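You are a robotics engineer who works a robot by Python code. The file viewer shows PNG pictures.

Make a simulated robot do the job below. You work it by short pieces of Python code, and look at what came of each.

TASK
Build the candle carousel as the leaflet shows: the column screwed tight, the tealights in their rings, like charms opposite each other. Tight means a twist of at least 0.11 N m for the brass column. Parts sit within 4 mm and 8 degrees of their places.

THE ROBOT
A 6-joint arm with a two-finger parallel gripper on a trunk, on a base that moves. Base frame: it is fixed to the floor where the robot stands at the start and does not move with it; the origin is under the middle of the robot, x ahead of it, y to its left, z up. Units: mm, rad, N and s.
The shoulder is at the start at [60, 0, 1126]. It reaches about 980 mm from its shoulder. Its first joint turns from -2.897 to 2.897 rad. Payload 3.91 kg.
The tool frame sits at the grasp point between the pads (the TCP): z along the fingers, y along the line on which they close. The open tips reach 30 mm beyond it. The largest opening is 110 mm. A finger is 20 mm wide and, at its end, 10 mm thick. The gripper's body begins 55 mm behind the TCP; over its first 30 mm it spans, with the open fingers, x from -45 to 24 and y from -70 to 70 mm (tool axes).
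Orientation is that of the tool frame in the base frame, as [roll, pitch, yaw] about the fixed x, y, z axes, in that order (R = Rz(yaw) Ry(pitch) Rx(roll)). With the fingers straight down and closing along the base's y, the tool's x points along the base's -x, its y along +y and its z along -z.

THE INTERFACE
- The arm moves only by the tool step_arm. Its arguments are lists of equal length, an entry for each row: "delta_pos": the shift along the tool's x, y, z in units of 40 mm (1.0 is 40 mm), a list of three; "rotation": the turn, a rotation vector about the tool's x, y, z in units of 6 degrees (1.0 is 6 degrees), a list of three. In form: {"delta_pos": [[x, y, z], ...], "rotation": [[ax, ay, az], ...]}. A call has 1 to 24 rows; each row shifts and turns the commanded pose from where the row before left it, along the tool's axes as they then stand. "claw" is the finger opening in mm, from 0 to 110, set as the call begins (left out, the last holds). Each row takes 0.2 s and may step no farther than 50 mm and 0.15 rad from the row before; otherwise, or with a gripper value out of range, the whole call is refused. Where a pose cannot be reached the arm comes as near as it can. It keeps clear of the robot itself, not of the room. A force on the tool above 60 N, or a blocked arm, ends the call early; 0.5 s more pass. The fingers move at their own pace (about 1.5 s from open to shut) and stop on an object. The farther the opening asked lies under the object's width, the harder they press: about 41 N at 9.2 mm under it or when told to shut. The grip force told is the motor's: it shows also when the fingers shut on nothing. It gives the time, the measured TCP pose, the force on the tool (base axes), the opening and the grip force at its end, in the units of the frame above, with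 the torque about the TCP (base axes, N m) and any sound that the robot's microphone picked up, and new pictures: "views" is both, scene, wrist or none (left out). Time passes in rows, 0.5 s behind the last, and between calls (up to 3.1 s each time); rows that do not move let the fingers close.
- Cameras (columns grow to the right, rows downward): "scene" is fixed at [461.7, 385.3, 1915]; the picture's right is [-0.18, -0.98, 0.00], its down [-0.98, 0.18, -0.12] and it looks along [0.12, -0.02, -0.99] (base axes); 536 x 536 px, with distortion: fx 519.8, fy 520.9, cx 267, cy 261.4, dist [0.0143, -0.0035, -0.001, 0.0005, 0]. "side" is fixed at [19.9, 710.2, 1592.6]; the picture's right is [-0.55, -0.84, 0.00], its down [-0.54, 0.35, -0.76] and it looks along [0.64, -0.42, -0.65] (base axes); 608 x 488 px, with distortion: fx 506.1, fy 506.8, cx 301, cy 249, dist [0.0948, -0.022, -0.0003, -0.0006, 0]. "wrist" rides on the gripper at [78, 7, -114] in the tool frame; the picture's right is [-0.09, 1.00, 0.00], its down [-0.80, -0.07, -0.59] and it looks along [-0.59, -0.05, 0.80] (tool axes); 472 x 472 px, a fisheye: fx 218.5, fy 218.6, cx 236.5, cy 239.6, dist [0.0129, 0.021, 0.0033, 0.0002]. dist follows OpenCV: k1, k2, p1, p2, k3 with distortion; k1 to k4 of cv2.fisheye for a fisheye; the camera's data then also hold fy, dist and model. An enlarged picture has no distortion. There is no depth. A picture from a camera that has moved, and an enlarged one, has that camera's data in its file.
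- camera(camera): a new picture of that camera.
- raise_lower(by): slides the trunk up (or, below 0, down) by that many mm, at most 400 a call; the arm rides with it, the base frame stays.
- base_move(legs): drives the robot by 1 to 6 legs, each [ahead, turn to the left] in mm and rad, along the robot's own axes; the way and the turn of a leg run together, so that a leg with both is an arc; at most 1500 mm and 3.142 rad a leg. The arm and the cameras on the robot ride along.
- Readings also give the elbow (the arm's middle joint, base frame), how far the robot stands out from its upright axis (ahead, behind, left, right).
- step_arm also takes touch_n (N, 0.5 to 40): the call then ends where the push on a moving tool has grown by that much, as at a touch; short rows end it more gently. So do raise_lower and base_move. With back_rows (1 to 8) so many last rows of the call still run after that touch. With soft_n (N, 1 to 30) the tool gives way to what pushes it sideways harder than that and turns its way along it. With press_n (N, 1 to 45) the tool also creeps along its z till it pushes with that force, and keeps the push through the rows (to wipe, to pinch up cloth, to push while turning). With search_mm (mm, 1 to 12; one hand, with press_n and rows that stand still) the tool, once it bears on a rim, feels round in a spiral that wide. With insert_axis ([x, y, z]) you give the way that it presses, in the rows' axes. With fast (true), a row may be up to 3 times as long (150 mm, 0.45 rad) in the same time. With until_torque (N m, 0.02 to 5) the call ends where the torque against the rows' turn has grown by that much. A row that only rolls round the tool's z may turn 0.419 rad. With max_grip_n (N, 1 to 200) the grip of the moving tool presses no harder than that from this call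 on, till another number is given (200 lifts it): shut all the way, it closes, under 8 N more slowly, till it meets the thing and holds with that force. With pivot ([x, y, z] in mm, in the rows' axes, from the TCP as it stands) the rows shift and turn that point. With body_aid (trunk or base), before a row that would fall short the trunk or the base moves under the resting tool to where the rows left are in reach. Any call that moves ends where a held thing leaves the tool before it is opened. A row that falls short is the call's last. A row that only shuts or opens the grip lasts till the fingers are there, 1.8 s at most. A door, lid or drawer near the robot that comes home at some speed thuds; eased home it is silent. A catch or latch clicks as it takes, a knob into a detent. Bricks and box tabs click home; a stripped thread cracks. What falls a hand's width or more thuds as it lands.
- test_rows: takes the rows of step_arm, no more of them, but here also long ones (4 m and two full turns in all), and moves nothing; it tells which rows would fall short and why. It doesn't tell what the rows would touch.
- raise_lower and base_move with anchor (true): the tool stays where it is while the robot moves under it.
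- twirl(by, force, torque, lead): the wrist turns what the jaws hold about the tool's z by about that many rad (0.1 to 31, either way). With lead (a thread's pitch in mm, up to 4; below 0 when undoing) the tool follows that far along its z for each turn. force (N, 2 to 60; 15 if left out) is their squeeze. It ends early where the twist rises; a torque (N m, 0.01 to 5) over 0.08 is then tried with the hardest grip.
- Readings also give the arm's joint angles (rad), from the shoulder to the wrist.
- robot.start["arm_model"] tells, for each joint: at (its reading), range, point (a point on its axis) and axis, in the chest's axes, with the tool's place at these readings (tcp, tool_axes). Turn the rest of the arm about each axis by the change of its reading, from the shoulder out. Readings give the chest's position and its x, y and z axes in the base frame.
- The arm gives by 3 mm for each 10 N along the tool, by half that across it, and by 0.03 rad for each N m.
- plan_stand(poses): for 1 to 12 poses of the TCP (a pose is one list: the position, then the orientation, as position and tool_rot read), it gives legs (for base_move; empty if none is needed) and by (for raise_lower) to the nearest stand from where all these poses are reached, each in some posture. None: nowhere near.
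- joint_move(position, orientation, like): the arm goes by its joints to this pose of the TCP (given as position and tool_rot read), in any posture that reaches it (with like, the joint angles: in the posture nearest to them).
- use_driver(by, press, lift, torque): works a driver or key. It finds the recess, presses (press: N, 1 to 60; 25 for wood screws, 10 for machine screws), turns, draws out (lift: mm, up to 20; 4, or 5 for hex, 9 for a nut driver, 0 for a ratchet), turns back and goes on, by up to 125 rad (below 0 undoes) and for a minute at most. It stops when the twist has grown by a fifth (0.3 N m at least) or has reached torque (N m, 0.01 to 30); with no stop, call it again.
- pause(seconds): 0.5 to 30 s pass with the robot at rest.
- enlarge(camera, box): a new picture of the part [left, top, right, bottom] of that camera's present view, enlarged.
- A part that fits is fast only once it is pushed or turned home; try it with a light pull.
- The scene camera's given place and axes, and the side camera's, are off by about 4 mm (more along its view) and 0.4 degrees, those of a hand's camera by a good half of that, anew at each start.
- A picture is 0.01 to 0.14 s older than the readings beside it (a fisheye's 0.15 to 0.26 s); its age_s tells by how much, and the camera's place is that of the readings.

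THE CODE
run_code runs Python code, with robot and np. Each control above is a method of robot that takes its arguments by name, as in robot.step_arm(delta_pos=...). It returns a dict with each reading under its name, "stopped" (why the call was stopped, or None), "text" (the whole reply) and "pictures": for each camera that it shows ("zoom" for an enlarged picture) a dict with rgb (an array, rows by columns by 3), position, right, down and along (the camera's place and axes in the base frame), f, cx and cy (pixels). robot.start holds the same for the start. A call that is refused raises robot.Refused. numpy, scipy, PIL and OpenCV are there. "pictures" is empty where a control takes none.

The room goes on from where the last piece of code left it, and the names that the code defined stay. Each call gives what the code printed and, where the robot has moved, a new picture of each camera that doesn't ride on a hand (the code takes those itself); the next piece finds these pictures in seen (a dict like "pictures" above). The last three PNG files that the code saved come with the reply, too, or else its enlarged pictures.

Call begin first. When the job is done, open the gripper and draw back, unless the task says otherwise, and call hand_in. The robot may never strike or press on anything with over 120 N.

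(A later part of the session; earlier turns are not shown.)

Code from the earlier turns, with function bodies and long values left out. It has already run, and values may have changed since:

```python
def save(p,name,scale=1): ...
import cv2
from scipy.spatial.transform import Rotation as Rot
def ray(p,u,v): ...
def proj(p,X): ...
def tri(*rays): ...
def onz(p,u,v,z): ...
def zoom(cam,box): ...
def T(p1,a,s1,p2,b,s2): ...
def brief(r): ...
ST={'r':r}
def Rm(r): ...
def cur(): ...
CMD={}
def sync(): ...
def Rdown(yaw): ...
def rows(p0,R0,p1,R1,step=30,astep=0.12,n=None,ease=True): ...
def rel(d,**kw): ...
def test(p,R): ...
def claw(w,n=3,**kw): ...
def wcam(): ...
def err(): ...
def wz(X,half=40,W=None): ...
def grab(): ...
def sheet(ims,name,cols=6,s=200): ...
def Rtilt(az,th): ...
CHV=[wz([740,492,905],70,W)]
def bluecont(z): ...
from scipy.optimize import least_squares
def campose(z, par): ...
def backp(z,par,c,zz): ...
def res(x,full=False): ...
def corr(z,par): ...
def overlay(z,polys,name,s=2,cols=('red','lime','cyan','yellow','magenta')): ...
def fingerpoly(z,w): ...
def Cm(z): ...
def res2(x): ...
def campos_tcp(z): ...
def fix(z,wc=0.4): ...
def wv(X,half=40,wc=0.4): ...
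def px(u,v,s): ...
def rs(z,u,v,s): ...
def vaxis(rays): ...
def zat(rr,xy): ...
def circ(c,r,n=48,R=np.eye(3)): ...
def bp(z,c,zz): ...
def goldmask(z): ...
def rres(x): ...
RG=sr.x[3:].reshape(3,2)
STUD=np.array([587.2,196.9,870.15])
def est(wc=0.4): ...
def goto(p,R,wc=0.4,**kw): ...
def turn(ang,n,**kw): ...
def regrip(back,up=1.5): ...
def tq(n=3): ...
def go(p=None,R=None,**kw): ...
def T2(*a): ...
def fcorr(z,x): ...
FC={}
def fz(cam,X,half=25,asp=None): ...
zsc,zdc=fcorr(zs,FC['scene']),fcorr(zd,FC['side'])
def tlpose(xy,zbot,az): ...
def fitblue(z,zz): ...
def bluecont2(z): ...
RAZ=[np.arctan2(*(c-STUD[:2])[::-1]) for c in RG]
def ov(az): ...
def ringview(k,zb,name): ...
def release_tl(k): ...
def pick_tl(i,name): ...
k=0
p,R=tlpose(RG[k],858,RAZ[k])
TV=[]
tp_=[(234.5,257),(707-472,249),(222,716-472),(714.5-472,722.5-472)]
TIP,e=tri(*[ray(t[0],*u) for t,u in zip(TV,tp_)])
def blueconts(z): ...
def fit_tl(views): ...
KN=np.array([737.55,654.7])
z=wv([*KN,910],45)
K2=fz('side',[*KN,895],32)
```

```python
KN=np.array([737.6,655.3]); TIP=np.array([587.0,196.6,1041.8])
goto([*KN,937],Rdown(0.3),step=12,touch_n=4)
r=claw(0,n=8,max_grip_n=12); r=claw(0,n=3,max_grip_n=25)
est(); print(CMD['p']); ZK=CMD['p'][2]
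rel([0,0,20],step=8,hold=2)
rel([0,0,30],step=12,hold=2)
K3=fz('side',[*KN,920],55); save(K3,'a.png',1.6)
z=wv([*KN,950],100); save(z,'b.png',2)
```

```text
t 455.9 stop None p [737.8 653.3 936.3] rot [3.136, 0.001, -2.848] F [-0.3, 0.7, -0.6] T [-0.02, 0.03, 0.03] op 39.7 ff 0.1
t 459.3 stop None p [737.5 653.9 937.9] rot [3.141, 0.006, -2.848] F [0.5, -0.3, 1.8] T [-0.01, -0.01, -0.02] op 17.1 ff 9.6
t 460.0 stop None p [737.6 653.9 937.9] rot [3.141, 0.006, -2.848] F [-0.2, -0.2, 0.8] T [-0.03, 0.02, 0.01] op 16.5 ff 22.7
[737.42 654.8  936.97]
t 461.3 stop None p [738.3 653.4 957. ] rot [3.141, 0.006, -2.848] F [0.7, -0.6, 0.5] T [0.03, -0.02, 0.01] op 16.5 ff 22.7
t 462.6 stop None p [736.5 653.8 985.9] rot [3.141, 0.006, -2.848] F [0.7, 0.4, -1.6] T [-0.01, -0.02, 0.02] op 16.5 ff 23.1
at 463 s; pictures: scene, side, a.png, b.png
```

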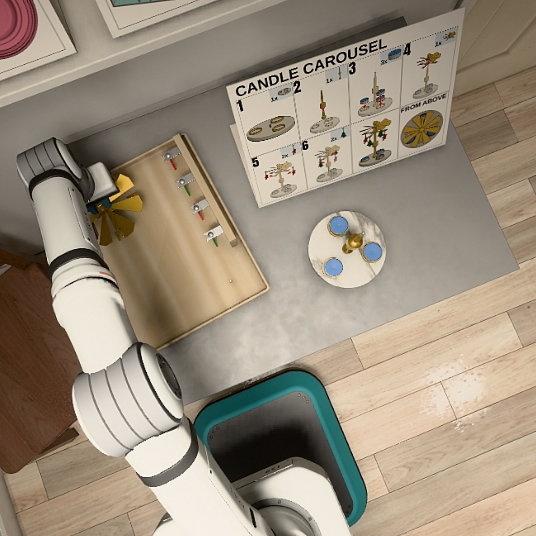

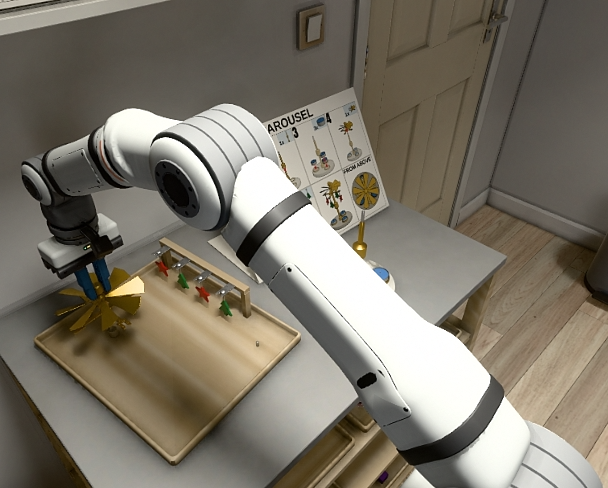

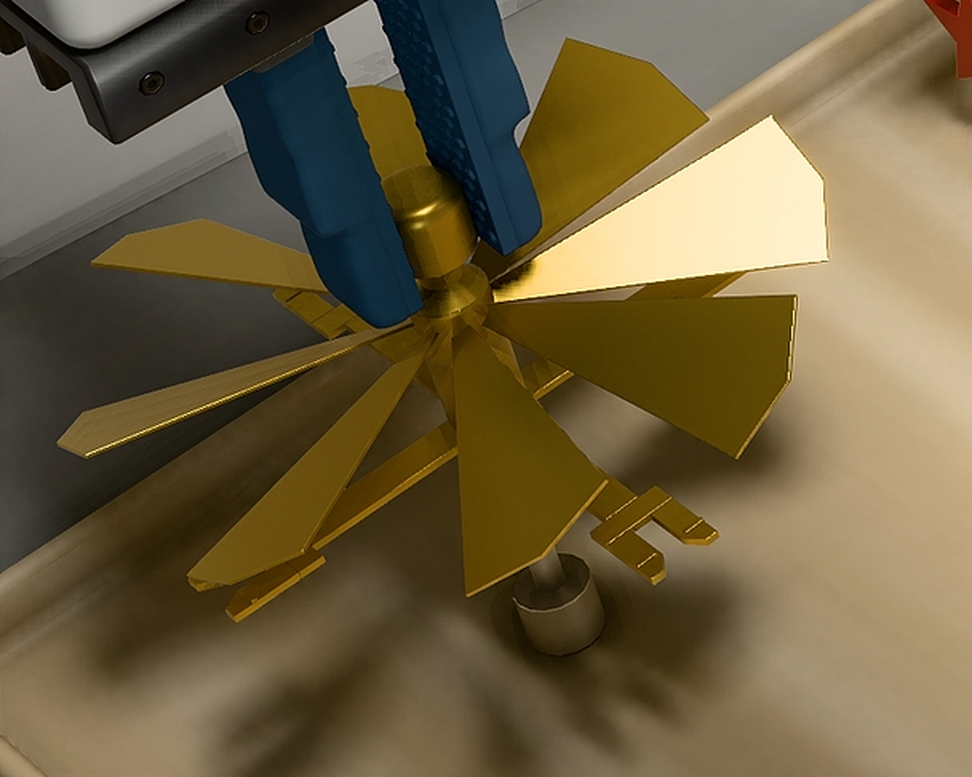

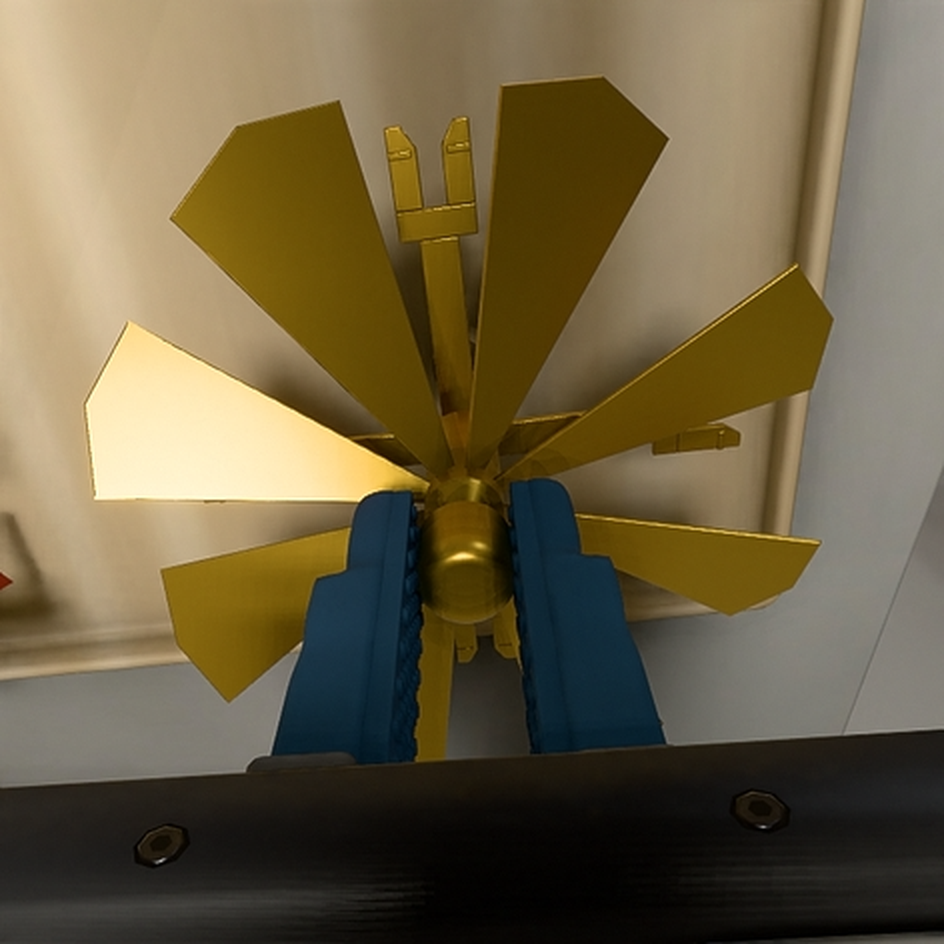

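```python
zf=863.7+z['tp'][2]-ZK
fp={n:onz(z,*px(u,v,2),zf) for n,(u,v) in dict(tipLo=(384,128),tipLi=(400,125),tipRi=(454,118),tipRo=(467,117),slotL=(422,208),slotR=(447,205),mouthL=(414,148),mouthR=(442,140),bumpL=(399,153),bumpR=(457,146),backL=(399,241),backR=(478,233)).items()}
for n,P in fp.items(): print(n,z['tR'].T@(P-z['tp']))
def testfrom(p,R):
    return robot.plan_stand(poses=[[*p,*Rot.from_matrix(R).as_euler('xyz')]])
for azd in (108,150,198,228,250):
    az=np.radians(azd); R=Rtilt(az+np.pi,np.radians(30))
    for rad in (78,140):
        p=np.array([*TIP[:2],1000])+ov(az)*rad
        print(azd,rad,test(p,R))
```

```text
tipLo [63.2  -9.74 72.88]
tipLi [63.42 -6.7  72.88]
tipRi [63.68  3.45 72.89]
tipRo [63.63  5.87 72.89]
slotL [49.24 -4.08 72.97]
slotR [49.35  0.87 72.97]
mouthL [59.51 -4.51 72.91]
mouthR [60.36  0.9  72.91]
bumpL [58.93 -7.44 72.91]
bumpR [59.15  3.64 72.92]
backL [43.72 -9.31 73.  ]
backR [43.84  6.6  73.01]
108 78 every row is in reach
108 140 every row is in reach
150 78 would fall short: row 12 (row 12: joint 3, 4 at its end (1 is at the shoulder); short by 15.0 mm and 0.07 rad; the last pose is in reach with the trunk moved by -100.0 mm; with body_aid the robot looks for a place from which the rows are in reach)
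150 140 would fall short: row 11, 12 (row 11: joint 3 at its end (1 is at the shoulder); short by 29.0 mm and 0.157 rad; the last pose is in reach with the trunk moved by -200.0 mm; with body_aid the robot looks for a place from which the rows are in reach)
198 78 every row is in reach
198 140 every row is in reach
228 78 every row is in reach
228 140 every row is in reach
250 78 every row is in reach
250 140 every row is in reach
at 463 s; pictures: scene, side
```

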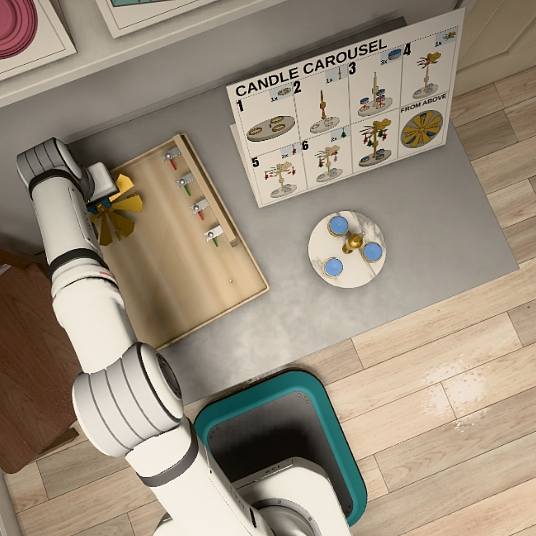

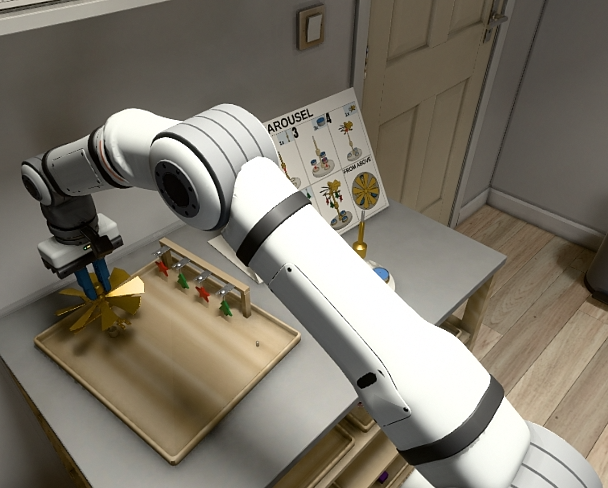

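```python
go([CMD['p'][0]-20,CMD['p'][1]-20,1140],step=30,quiet=True)
go([*TIP[:2],1140],Rdown(0.29),step=30,quiet=True)
goto([*TIP[:2],1128],Rdown(0.29),hold=2,step=10)
est(); print(CMD['p'])
z=fz('side',[*TIP[:2],1065],45); overlay(z,[(z,circ([*TIP[:2],zz+1128-ZK],r_)) for zz,r_ in [(923,9),(898,9),(861,8)]]+[(z,circ(TIP,2))],'a.png',1.6)
z=wv([*TIP[:2],1075],45); overlay(z,[(z,circ([*TIP[:2],zz+1128-ZK],r_)) for zz,r_ in [(923,9),(898,9),(861,8)]]+[(z,circ(TIP,2))],'b.png',2)
```

```text
t 470.4 stop None p [ 588.1  196.3 1127.6] rot [3.14, -0.004, -2.849] F [0.1, 0.0, -1.2] T [-0.01, 0.04, -0.01] op 16.5 ff 22.8
[ 587.52  196.91 1127.94]
at 470 s; pictures: scene, side, a.png, b.png
```

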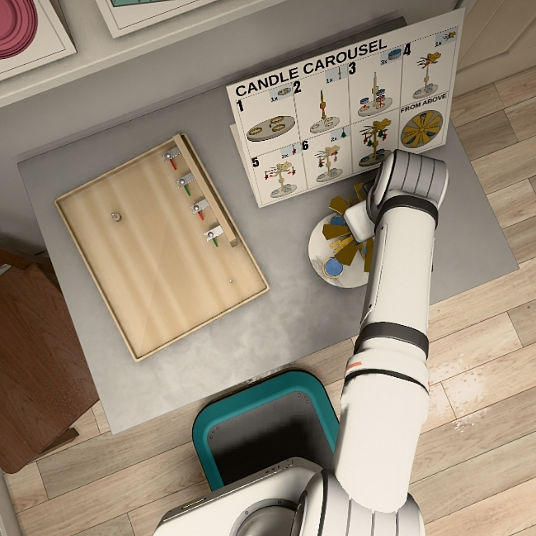

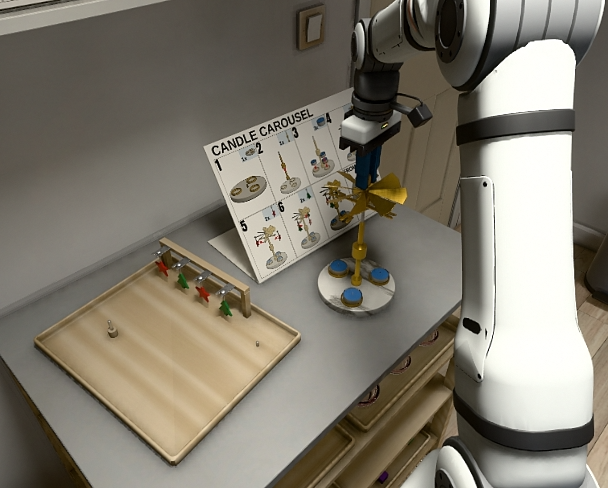

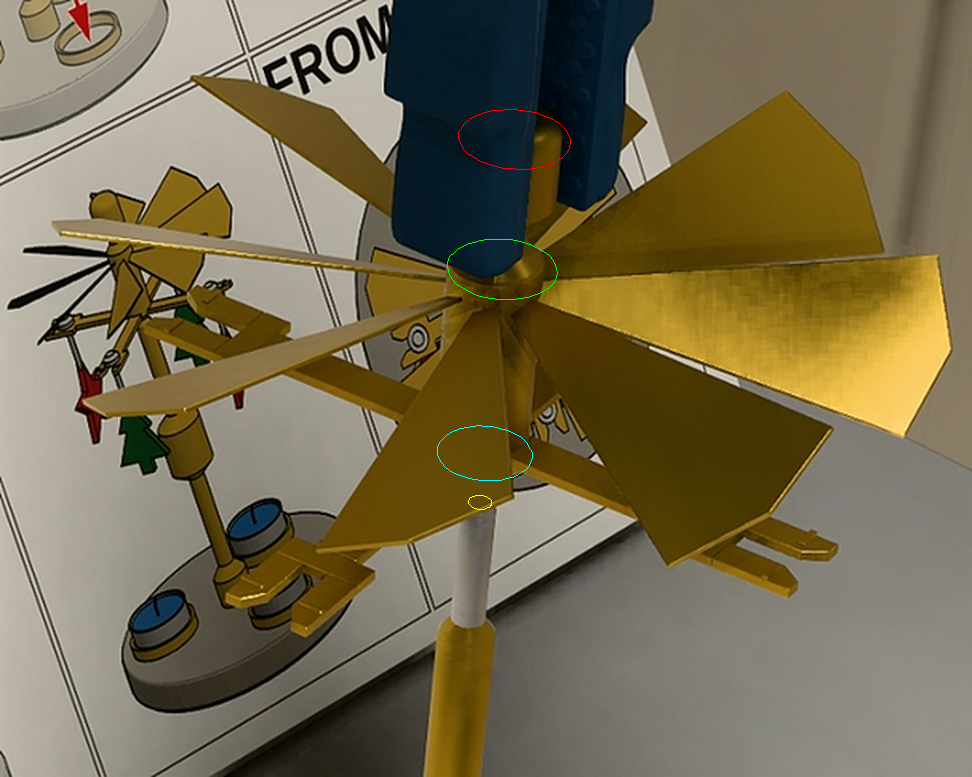

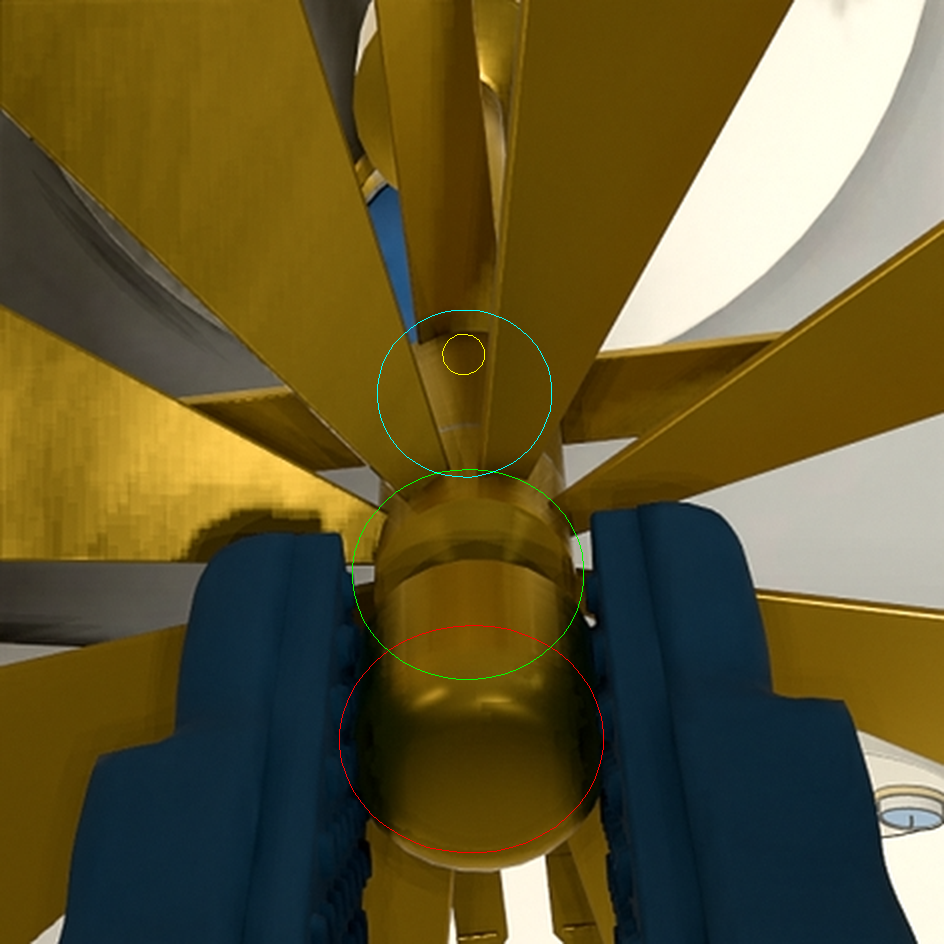

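```python
go([TIP[0],TIP[1],1121],hold=1,quiet=True)
r=go([TIP[0],TIP[1],1085],n=24,ease=False,touch_n=2.5)
est(); print(CMD['p'])
z=fz('side',[*TIP[:2],1040],45); save(z,'a.png',1.6)
```

```text
t 475.8 stop stopped in row 21: the force on the tool changed by as much as was asked; the commanded pose now lies on the row's line, as far along as the tool got p [ 586.5  197.2 1096.1] rot [-3.14, 0.003, -2.857] F [0.2, -0.1, 0.6] T [-0.01, -0.02, 0.05] op 16.5 ff 23.3
[ 586.38  197.14 1096.03]
at 476 s; pictures: scene, side, a.png
```

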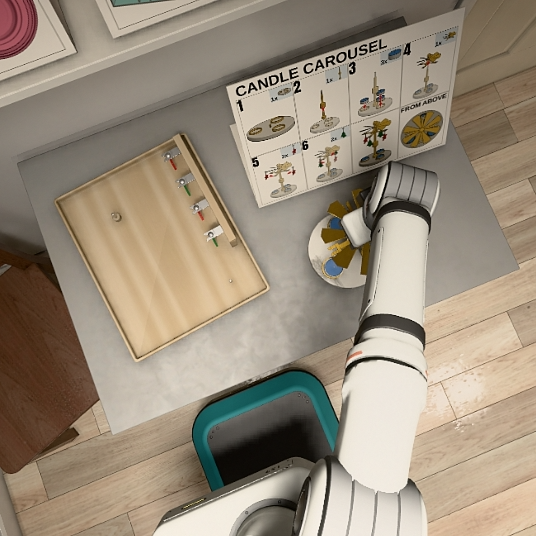

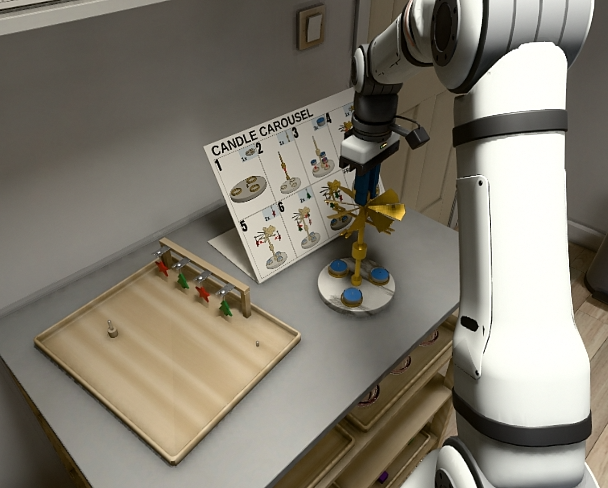

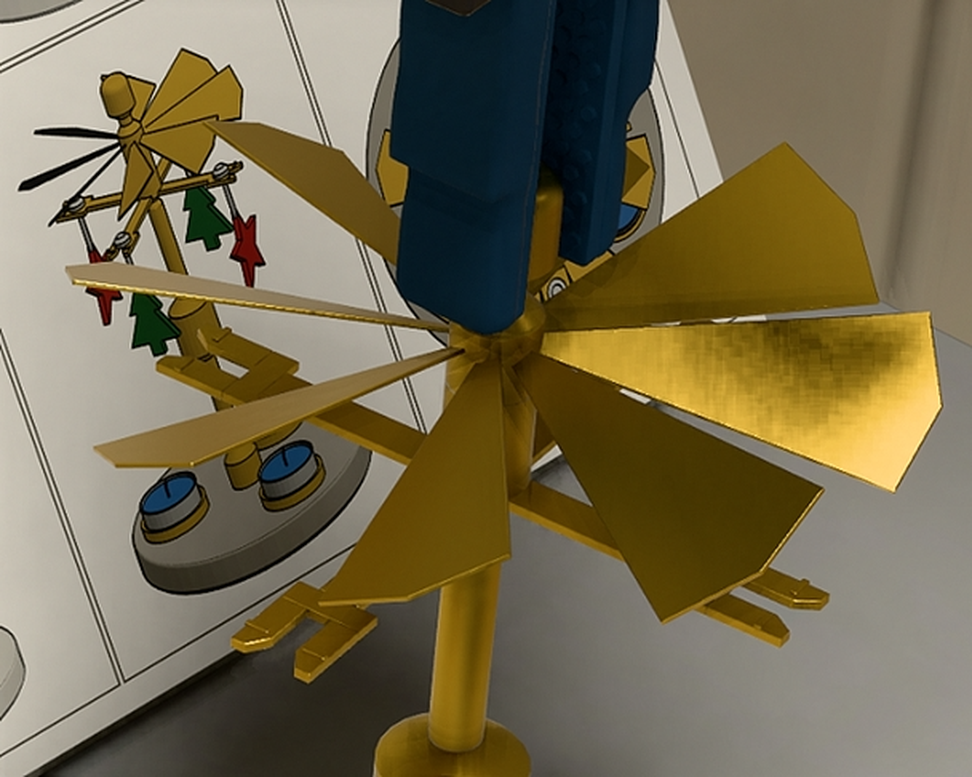

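```python
ZROT=CMD['p'][2]; DZ=ZROT-ZK; print(DZ)
r=robot.pause(seconds=0.5); brief(r)
claw(40,n=4)
rel([0,0,45],step=15,hold=2)
a=fz('scene',[*KN,875],15); b=fz('side',[*KN,870],20)
overlay(b,[(b,circ([*KN,TIP[2]-DZ],2)),(b,circ([*KN,860],8))],'a.png',1.4)
z=wv([*TIP[:2],1040],100); save(z,'b.png',2); RR=z
```

```text
159.0541826597705
t 476.3 stop None p [ 586.5  197.2 1096.1] rot [-3.14, 0.003, -2.857] F [-0.1, -0.7, 0.8] T [-0.01, 0.03, -0.02] op 16.5 ff 23.0
t 477.6 stop None p [ 586.5  196.8 1095.9] rot [-3.14, 0.003, -2.857] F [-0.6, -0.5, -0.5] T [-0.02, 0.0, -0.01] op 40.2 ff 0.0
t 479.1 stop None p [ 587.6  197.2 1138.7] rot [-3.14, 0.003, -2.857] F [0.0, 0.6, 0.2] T [-0.01, 0.02, -0.01] op 40.2 ff 0.1
at 479 s; pictures: scene, side, a.png, b.png
```

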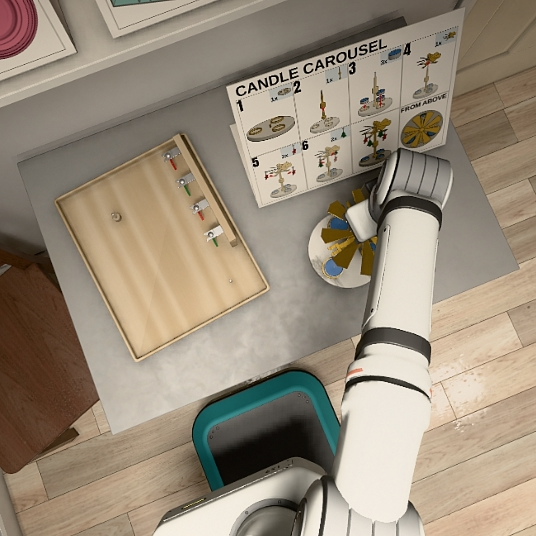

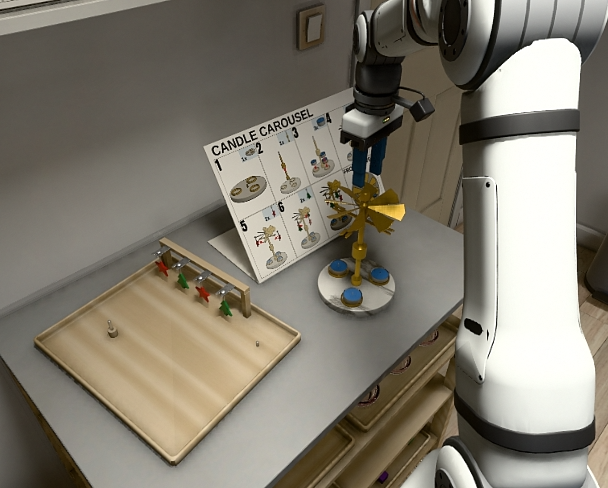

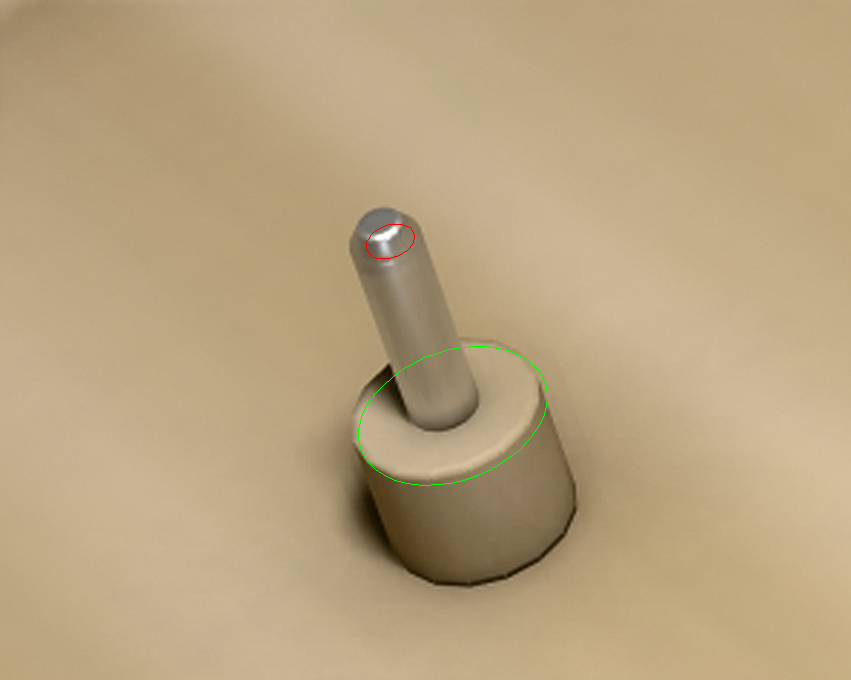

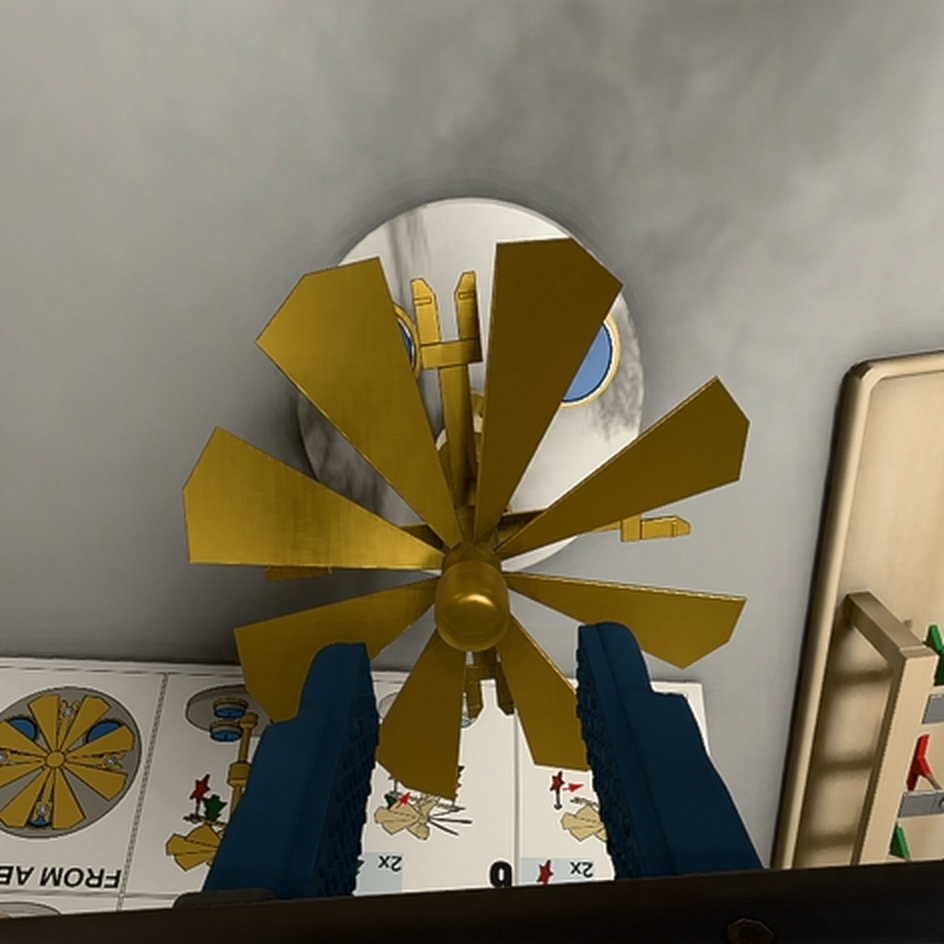

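```python
rel([0,0,30],quiet=True)
CH={'s1':np.array([825.3,521.15]),'t1':np.array([768.0,501.9]),'s2':np.array([711.45,482.7]),'t2':np.array([654.3,463.7])}
dr=CH['s1']-CH['t2']; AZ=np.arctan2(dr[1],dr[0])-np.pi/2; print(np.degrees(AZ))
TH=np.radians(30); RC=Rtilt(AZ,TH); aa=ov(AZ); yy=RC[:,1]
go([640,520,1120],Rdown(1.0),quiet=True)
go([680,570,1020],Rtilt(AZ,np.radians(60)),quiet=True,claw=70)
CV={}
for n in ('s2','t1'):
    g=np.array([*CH[n],890.])
    goto(g-RC[:,2]*85,RC,hold=2); print(ST['r']['joint angles'])
    CV[n]=wv(g+[0,0,8],45)
save(CV['s2'],'a.png',2); save(CV['t1'],'b.png',2)
```

```text
-71.42945794727163
t 488.0 stop None p [691.2 550.2 931.4] rot [-3.14, -1.044, -1.251] F [0.2, 0.7, -1.2] T [-0.01, 0.01, -0.02] op 69.4 ff 0.0
[-0.257, 1.014, 0.0, 1.475, -1.126, 1.244, -0.688]
t 489.1 stop None p [741.9 572.7 934.8] rot [-3.141, -1.042, -1.252] F [-0.2, -0.1, 0.2] T [-0.04, 0.0, -0.02] op 69.4 ff 0.0
[-0.25, 1.122, 0.0, 1.206, -1.086, 1.311, -0.84]
at 489 s; pictures: scene, side, a.png, b.png
```

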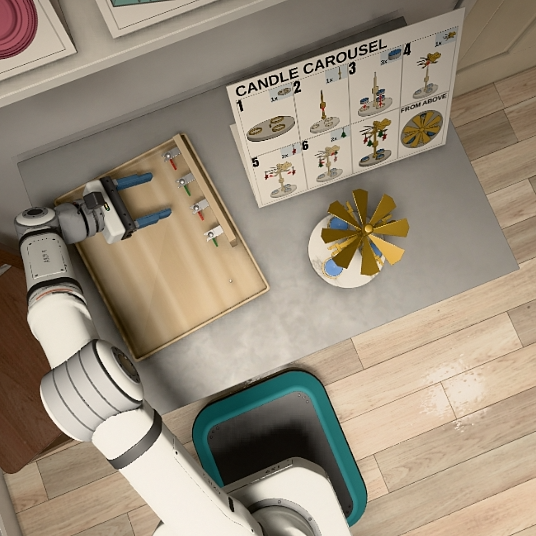

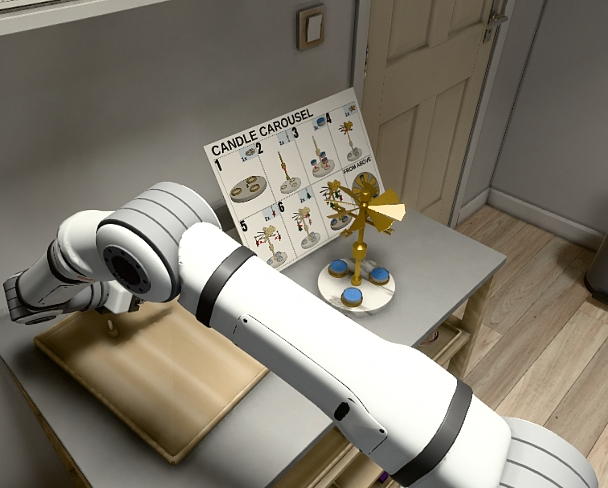

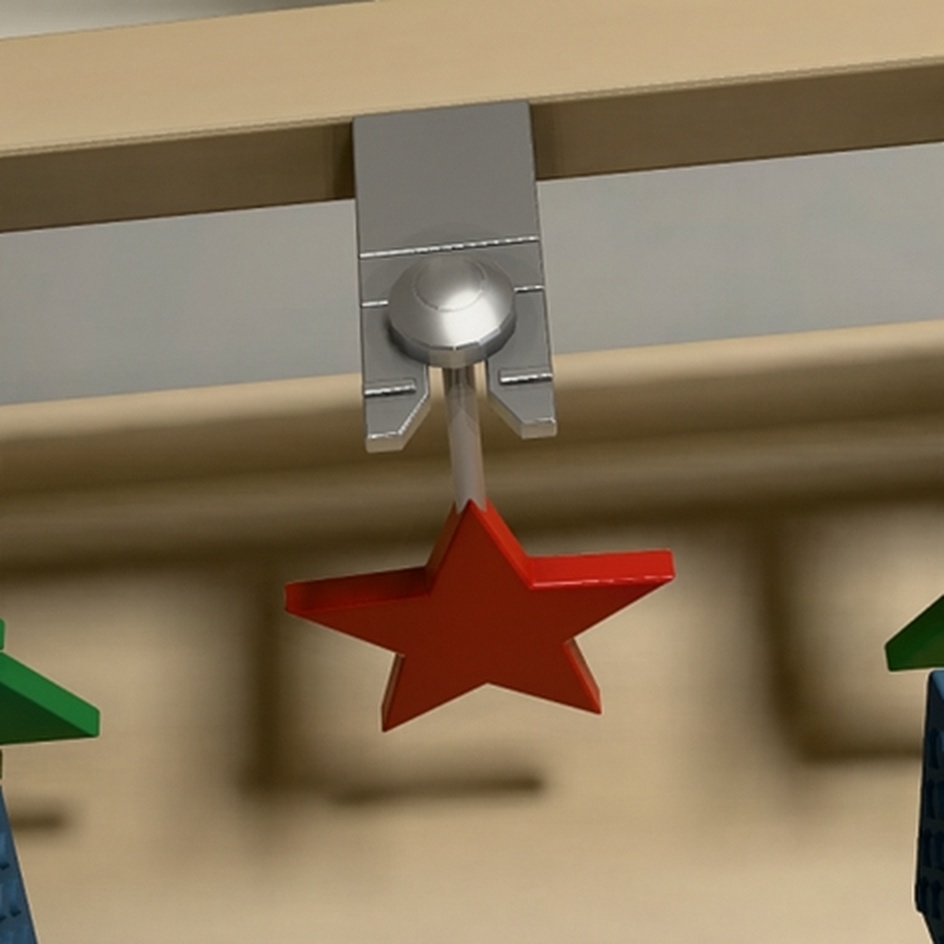

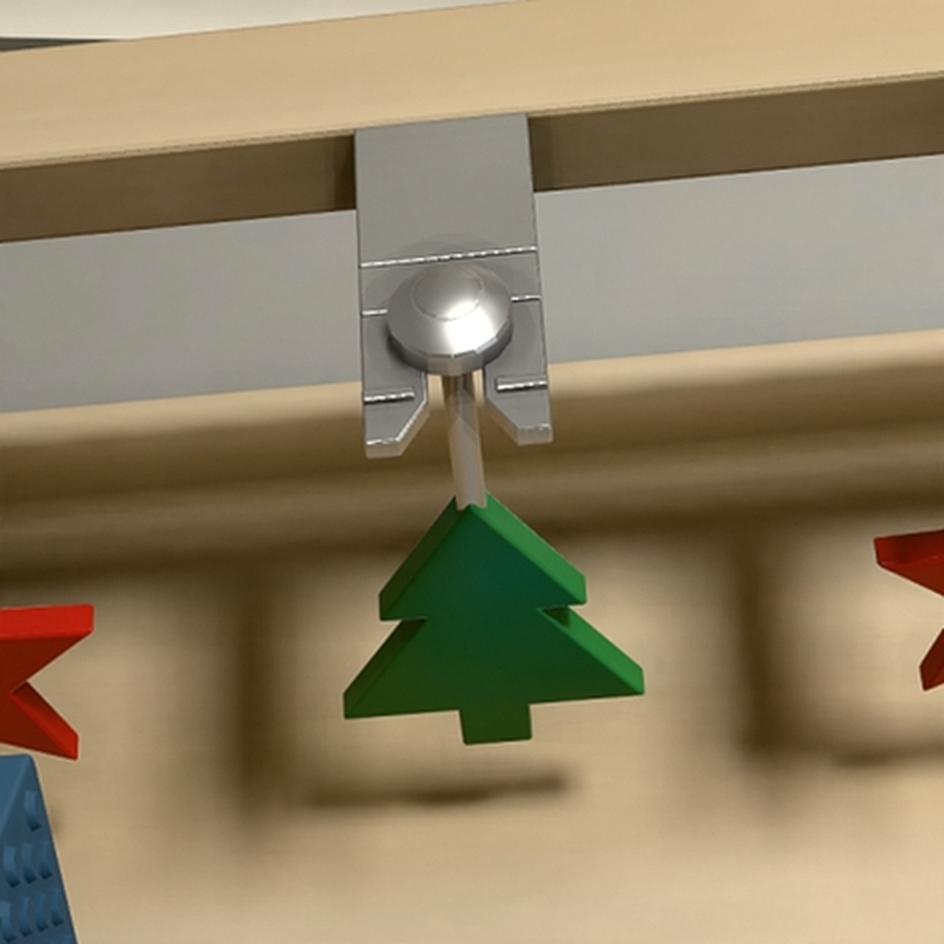

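```python
def onplane(rr,P0,n):
    o,d=rr; return o+d*((P0-o)@n)/(d@n)
def loc(P,n): d=P-np.array([*CH[n],0]); return np.array([d@aa,d@yy,d[2]])
z=CV['s2']
print('head s2',tri(rs(z,450,286,2),rs(zsc,383,391,1.6),rs(zdc,400,268,1.5),rs(fix(CHV[0],0) if False else zsc,383,391,1.6)))
print('head t1',tri(rs(CV['t1'],448,294,2),rs(zsc,311,259,1.6),rs(zdc,281,195,1.5)))
for n,feat in (('s2',dict(top=(471,499),L=(286,612),R=(676,575),bl=(384,731),br=(601,713),notch=(489,684))),('t1',dict(top=(471,505),L1=(380,619),R1=(586,602),L=(344,718),R=(645,693),bl=(465,744),br=(532,739)))):
    z=CV[n]
    for f,(u,v) in feat.items(): print(n,f,loc(onplane(rs(z,u,v,2),np.array([*CH[n],0])-2*aa,aa),n))
z=CV['s2']
for f,(u,v) in dict(headtop=(450,286),headL=(388,314),headR=(516,303)).items(): print(f,loc(onplane(rs(z,u,v,2),np.array([*CH['s2'],0]),aa),'s2'))
for zf in (918,919.5):
  for f,(u,v) in dict(tipL=(366,440),tipR=(555,421),slotL=(363,305),slotR=(541,288),bumpL=(390,388),bumpR=(525,375),mouthL=(427,398),mouthR=(489,394)).items(): print(zf,f,loc(onz(z,*px(u,v,2),zf),'s2'))
zz=fcorr(zoom('side',[150,240,215,305]),FC['side'])
```

```text
head s2 (array([711.33, 482.65, 923.81]), [0.9, 0.21, 0.85, 0.21])
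head t1 (array([767.83, 501.74, 924.11]), [0.8, 0.24, 0.72])
s2 top [ -2.    -0.07 900.91]
s2 L [ -2.   -19.46 886.48]
s2 R [ -2.   19.4 887.2]
s2 bl [ -2.   -11.78 864.34]
s2 br [ -2.    11.99 864.46]
s2 notch [ -2.     0.12 871.49]
t1 top [ -2.    -0.08 900.75]
t1 L1 [ -2.   -10.73 884.55]
t1 R1 [ -2.    10.52 884.5 ]
t1 L [ -2.   -16.74 867.6 ]
t1 R [ -2.    16.59 867.68]
t1 bl [ -2.    -3.83 860.63]
t1 br [ -2.     3.79 860.54]
headtop [ -0.    -0.3  924.92]
headL [  0.    -5.69 922.48]
headR [ -0.     5.07 922.42]
918 tipL [ -9.23  -8.3  918.  ]
918 tipR [ -8.96   7.64 918.  ]
918 slotL [  5.75  -8.1  918.  ]
918 slotR [  5.86   7.43 918.  ]
918 bumpL [ -3.83  -6.08 918.  ]
918 bumpR [ -3.71   5.44 918.  ]
918 mouthL [ -5.28  -2.98 918.  ]
918 mouthR [ -5.43   2.29 918.  ]
919.5 tipL [-10.58  -8.18 919.5 ]
919.5 tipR [-10.31   7.58 919.5 ]
919.5 slotL [  4.24  -7.99 919.5 ]
919.5 slotR [  4.35   7.37 919.5 ]
919.5 bumpL [ -5.23  -5.99 919.5 ]
919.5 bumpR [ -5.11   5.41 919.5 ]
919.5 mouthL [ -6.66  -2.92 919.5 ]
919.5 mouthR [ -6.82   2.29 919.5 ]
at 489 s; pictures: 557_zoom.png
```

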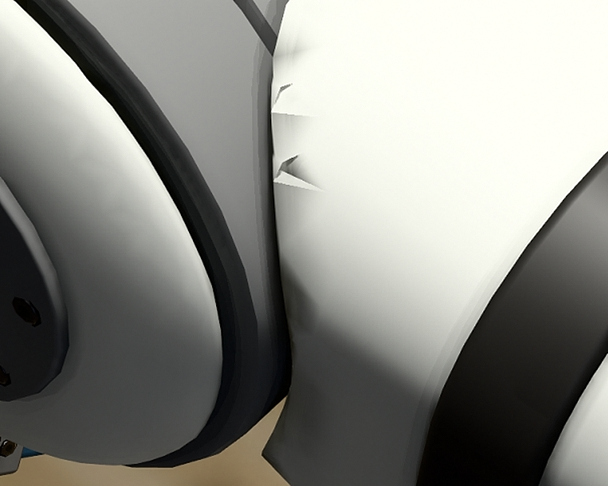

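```python
ZF=920.4
SH={'s':np.array([(0,900.9),(4.9,886.8),(19.45,886.8),(7.8,878.3),(11.9,864.4),(0,871.5),(-11.9,864.4),(-7.8,878.3),(-19.45,886.8),(-4.9,886.8),(0,900.9)]),
    't':np.array([(0,900.8),(10.6,884.5),(6,884.5),(16.7,867.6),(3.8,867.6),(3.8,860.6),(-3.8,860.6),(-3.8,867.6),(-16.7,867.6),(-6,884.5),(-10.6,884.5),(0,900.8)])}
GZ={'s':886.8,'t':867.8}; GW={'s':39,'t':33.4}
def charm_polys(z,H,kind,a=None,y=None,up=np.array([0,0,1.])):
    # H: centre of the head's underside
    a=aa if a is None else a; y=yy if y is None else y
    P=H-2*a+np.outer(SH[kind][:,0],y)+np.outer(SH[kind][:,1]-ZF,up)
    Rr=np.stack([a,y,up],1)
    return [(z,P),(z,circ(H+1.7*up,5.35,R=Rr)),(z,circ(H+4.3*up,3,R=Rr))]
FORK=np.array([(-11.2,-7.9),(9,-7.9),(9,7.9),(-11.2,7.9),(-11.2,5.1),(-7.5,2.6),(3.2,2.6),(3.2,-2.6),(-7.5,-2.6),(-11.2,-5.1),(-11.2,-7.9)])
def fork_poly(z,H,a=None):
    a=aa if a is None else a; y=np.cross([0,0,-1],a)*-1
    y=np.array([a[1],-a[0],0])
    return [(z,H+np.outer(FORK[:,0],a)+np.outer(FORK[:,1],y))]
print(yy,aa)
def cview(H,kind,name,half=42,Hf=None,af=None):
    z=wv(H+[0,0,-22],half); overlay(z,charm_polys(z,H,kind)+fork_poly(z,H if Hf is None else Hf,af),name); return z
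n='s2'; kind=n[0]
H=np.array([*CH[n],ZF])-0.15*yy; g=np.array([H[0],H[1],GZ[kind]]); PG=g-21*RC[:,2]
go(PG-55*RC[:,2],RC,claw=GW[kind]+12,quiet=True)
goto(PG-22*RC[:,2],RC,step=15,hold=2)
z=cview(H,kind,'a.png')
goto(PG,RC,step=8,hold=2,touch_n=3)
z=cview(H,kind,'b.png'); print(z['tp']-PG)
```

```text
[-0.95 -0.32  0.  ] [ 0.32 -0.95  0.  ]
t 491.4 stop None p [701.3 517.9 908.1] rot [3.139, -1.047, -1.247] F [-0.3, 0.3, 0.2] T [0.0, -0.01, 0.0] op 50.6 ff 0.0
t 493.1 stop None p [706.1 499.9 896.9] rot [3.139, -1.047, -1.247] F [0.5, -0.1, 0.2] T [0.03, -0.01, -0.03] op 50.6 ff 0.1
[ 0.22 -0.09 -0.32]
at 493 s; pictures: scene, side, a.png, b.png
```

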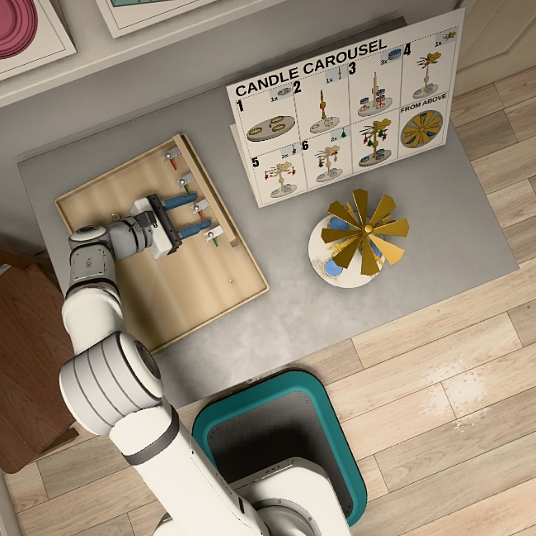

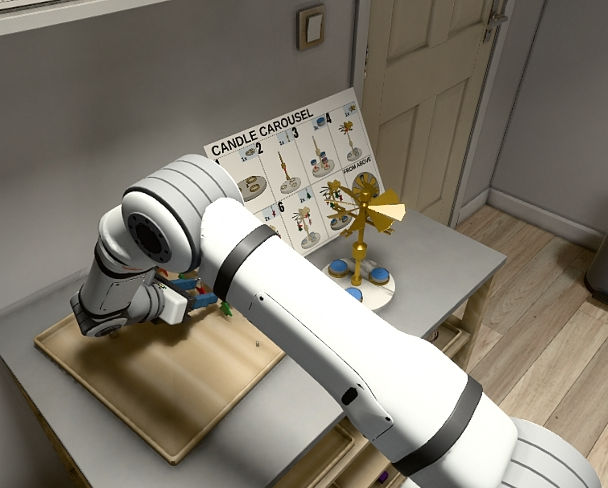

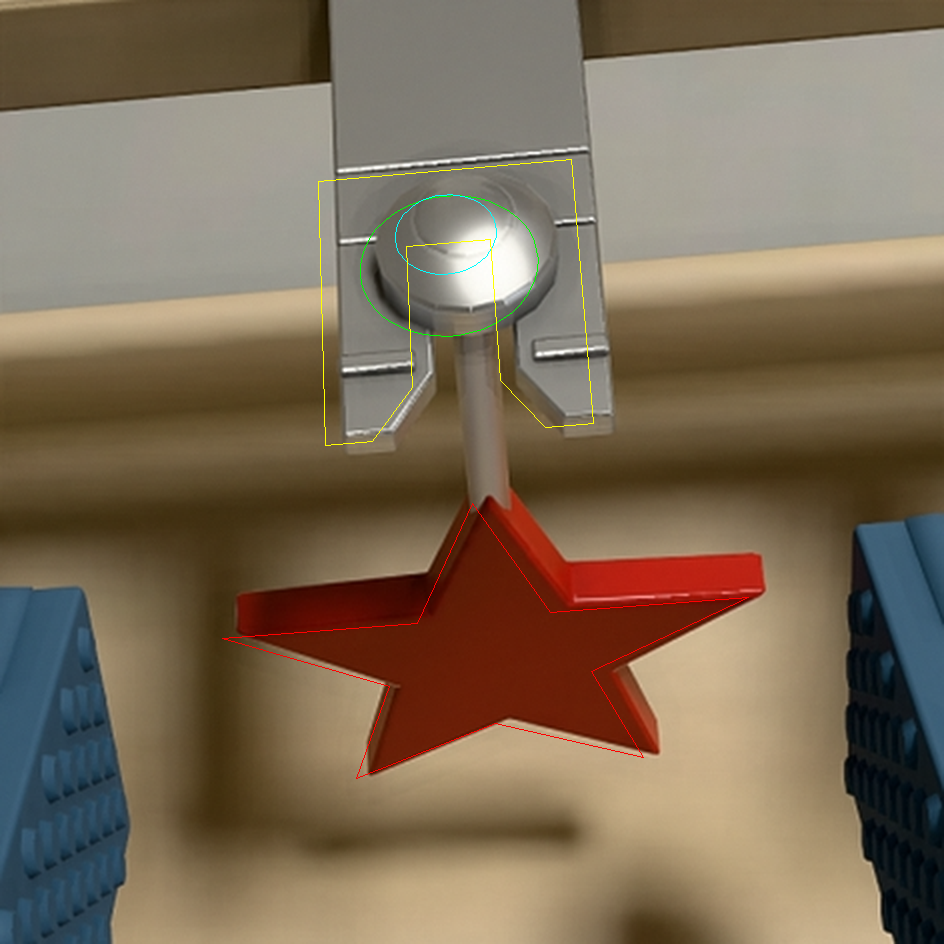

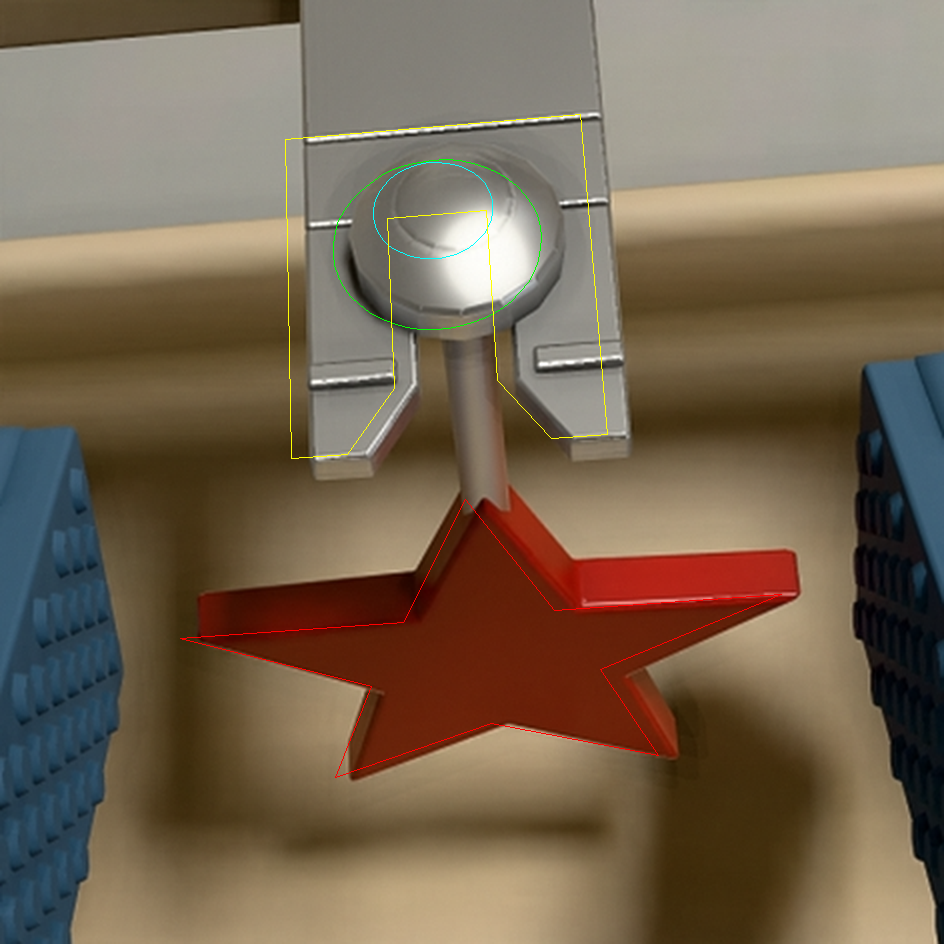

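```python
rel(1.1*yy,hold=1,quiet=True); H=H+1.1*yy
r=claw(0,n=8,max_grip_n=8)
z=cview(H,kind,'a.png')
rel([0,0,4],step=2,hold=2)
z=cview(H+[0,0,4],kind,'b.png',Hf=H)
```

```text
t 496.4 stop None p [706.5 497.8 896.5] rot [3.137, -1.047, -1.245] F [0.5, -1.2, 2.6] T [-0.07, -0.02, -0.01] op 39.3 ff 5.2
t 497.5 stop None p [704.8 500.  901.4] rot [3.14, -1.048, -1.243] F [0.1, -0.6, 0.6] T [0.02, -0.01, 0.0] op 39.3 ff 4.6
at 498 s; pictures: scene, side, a.png, b.png
```

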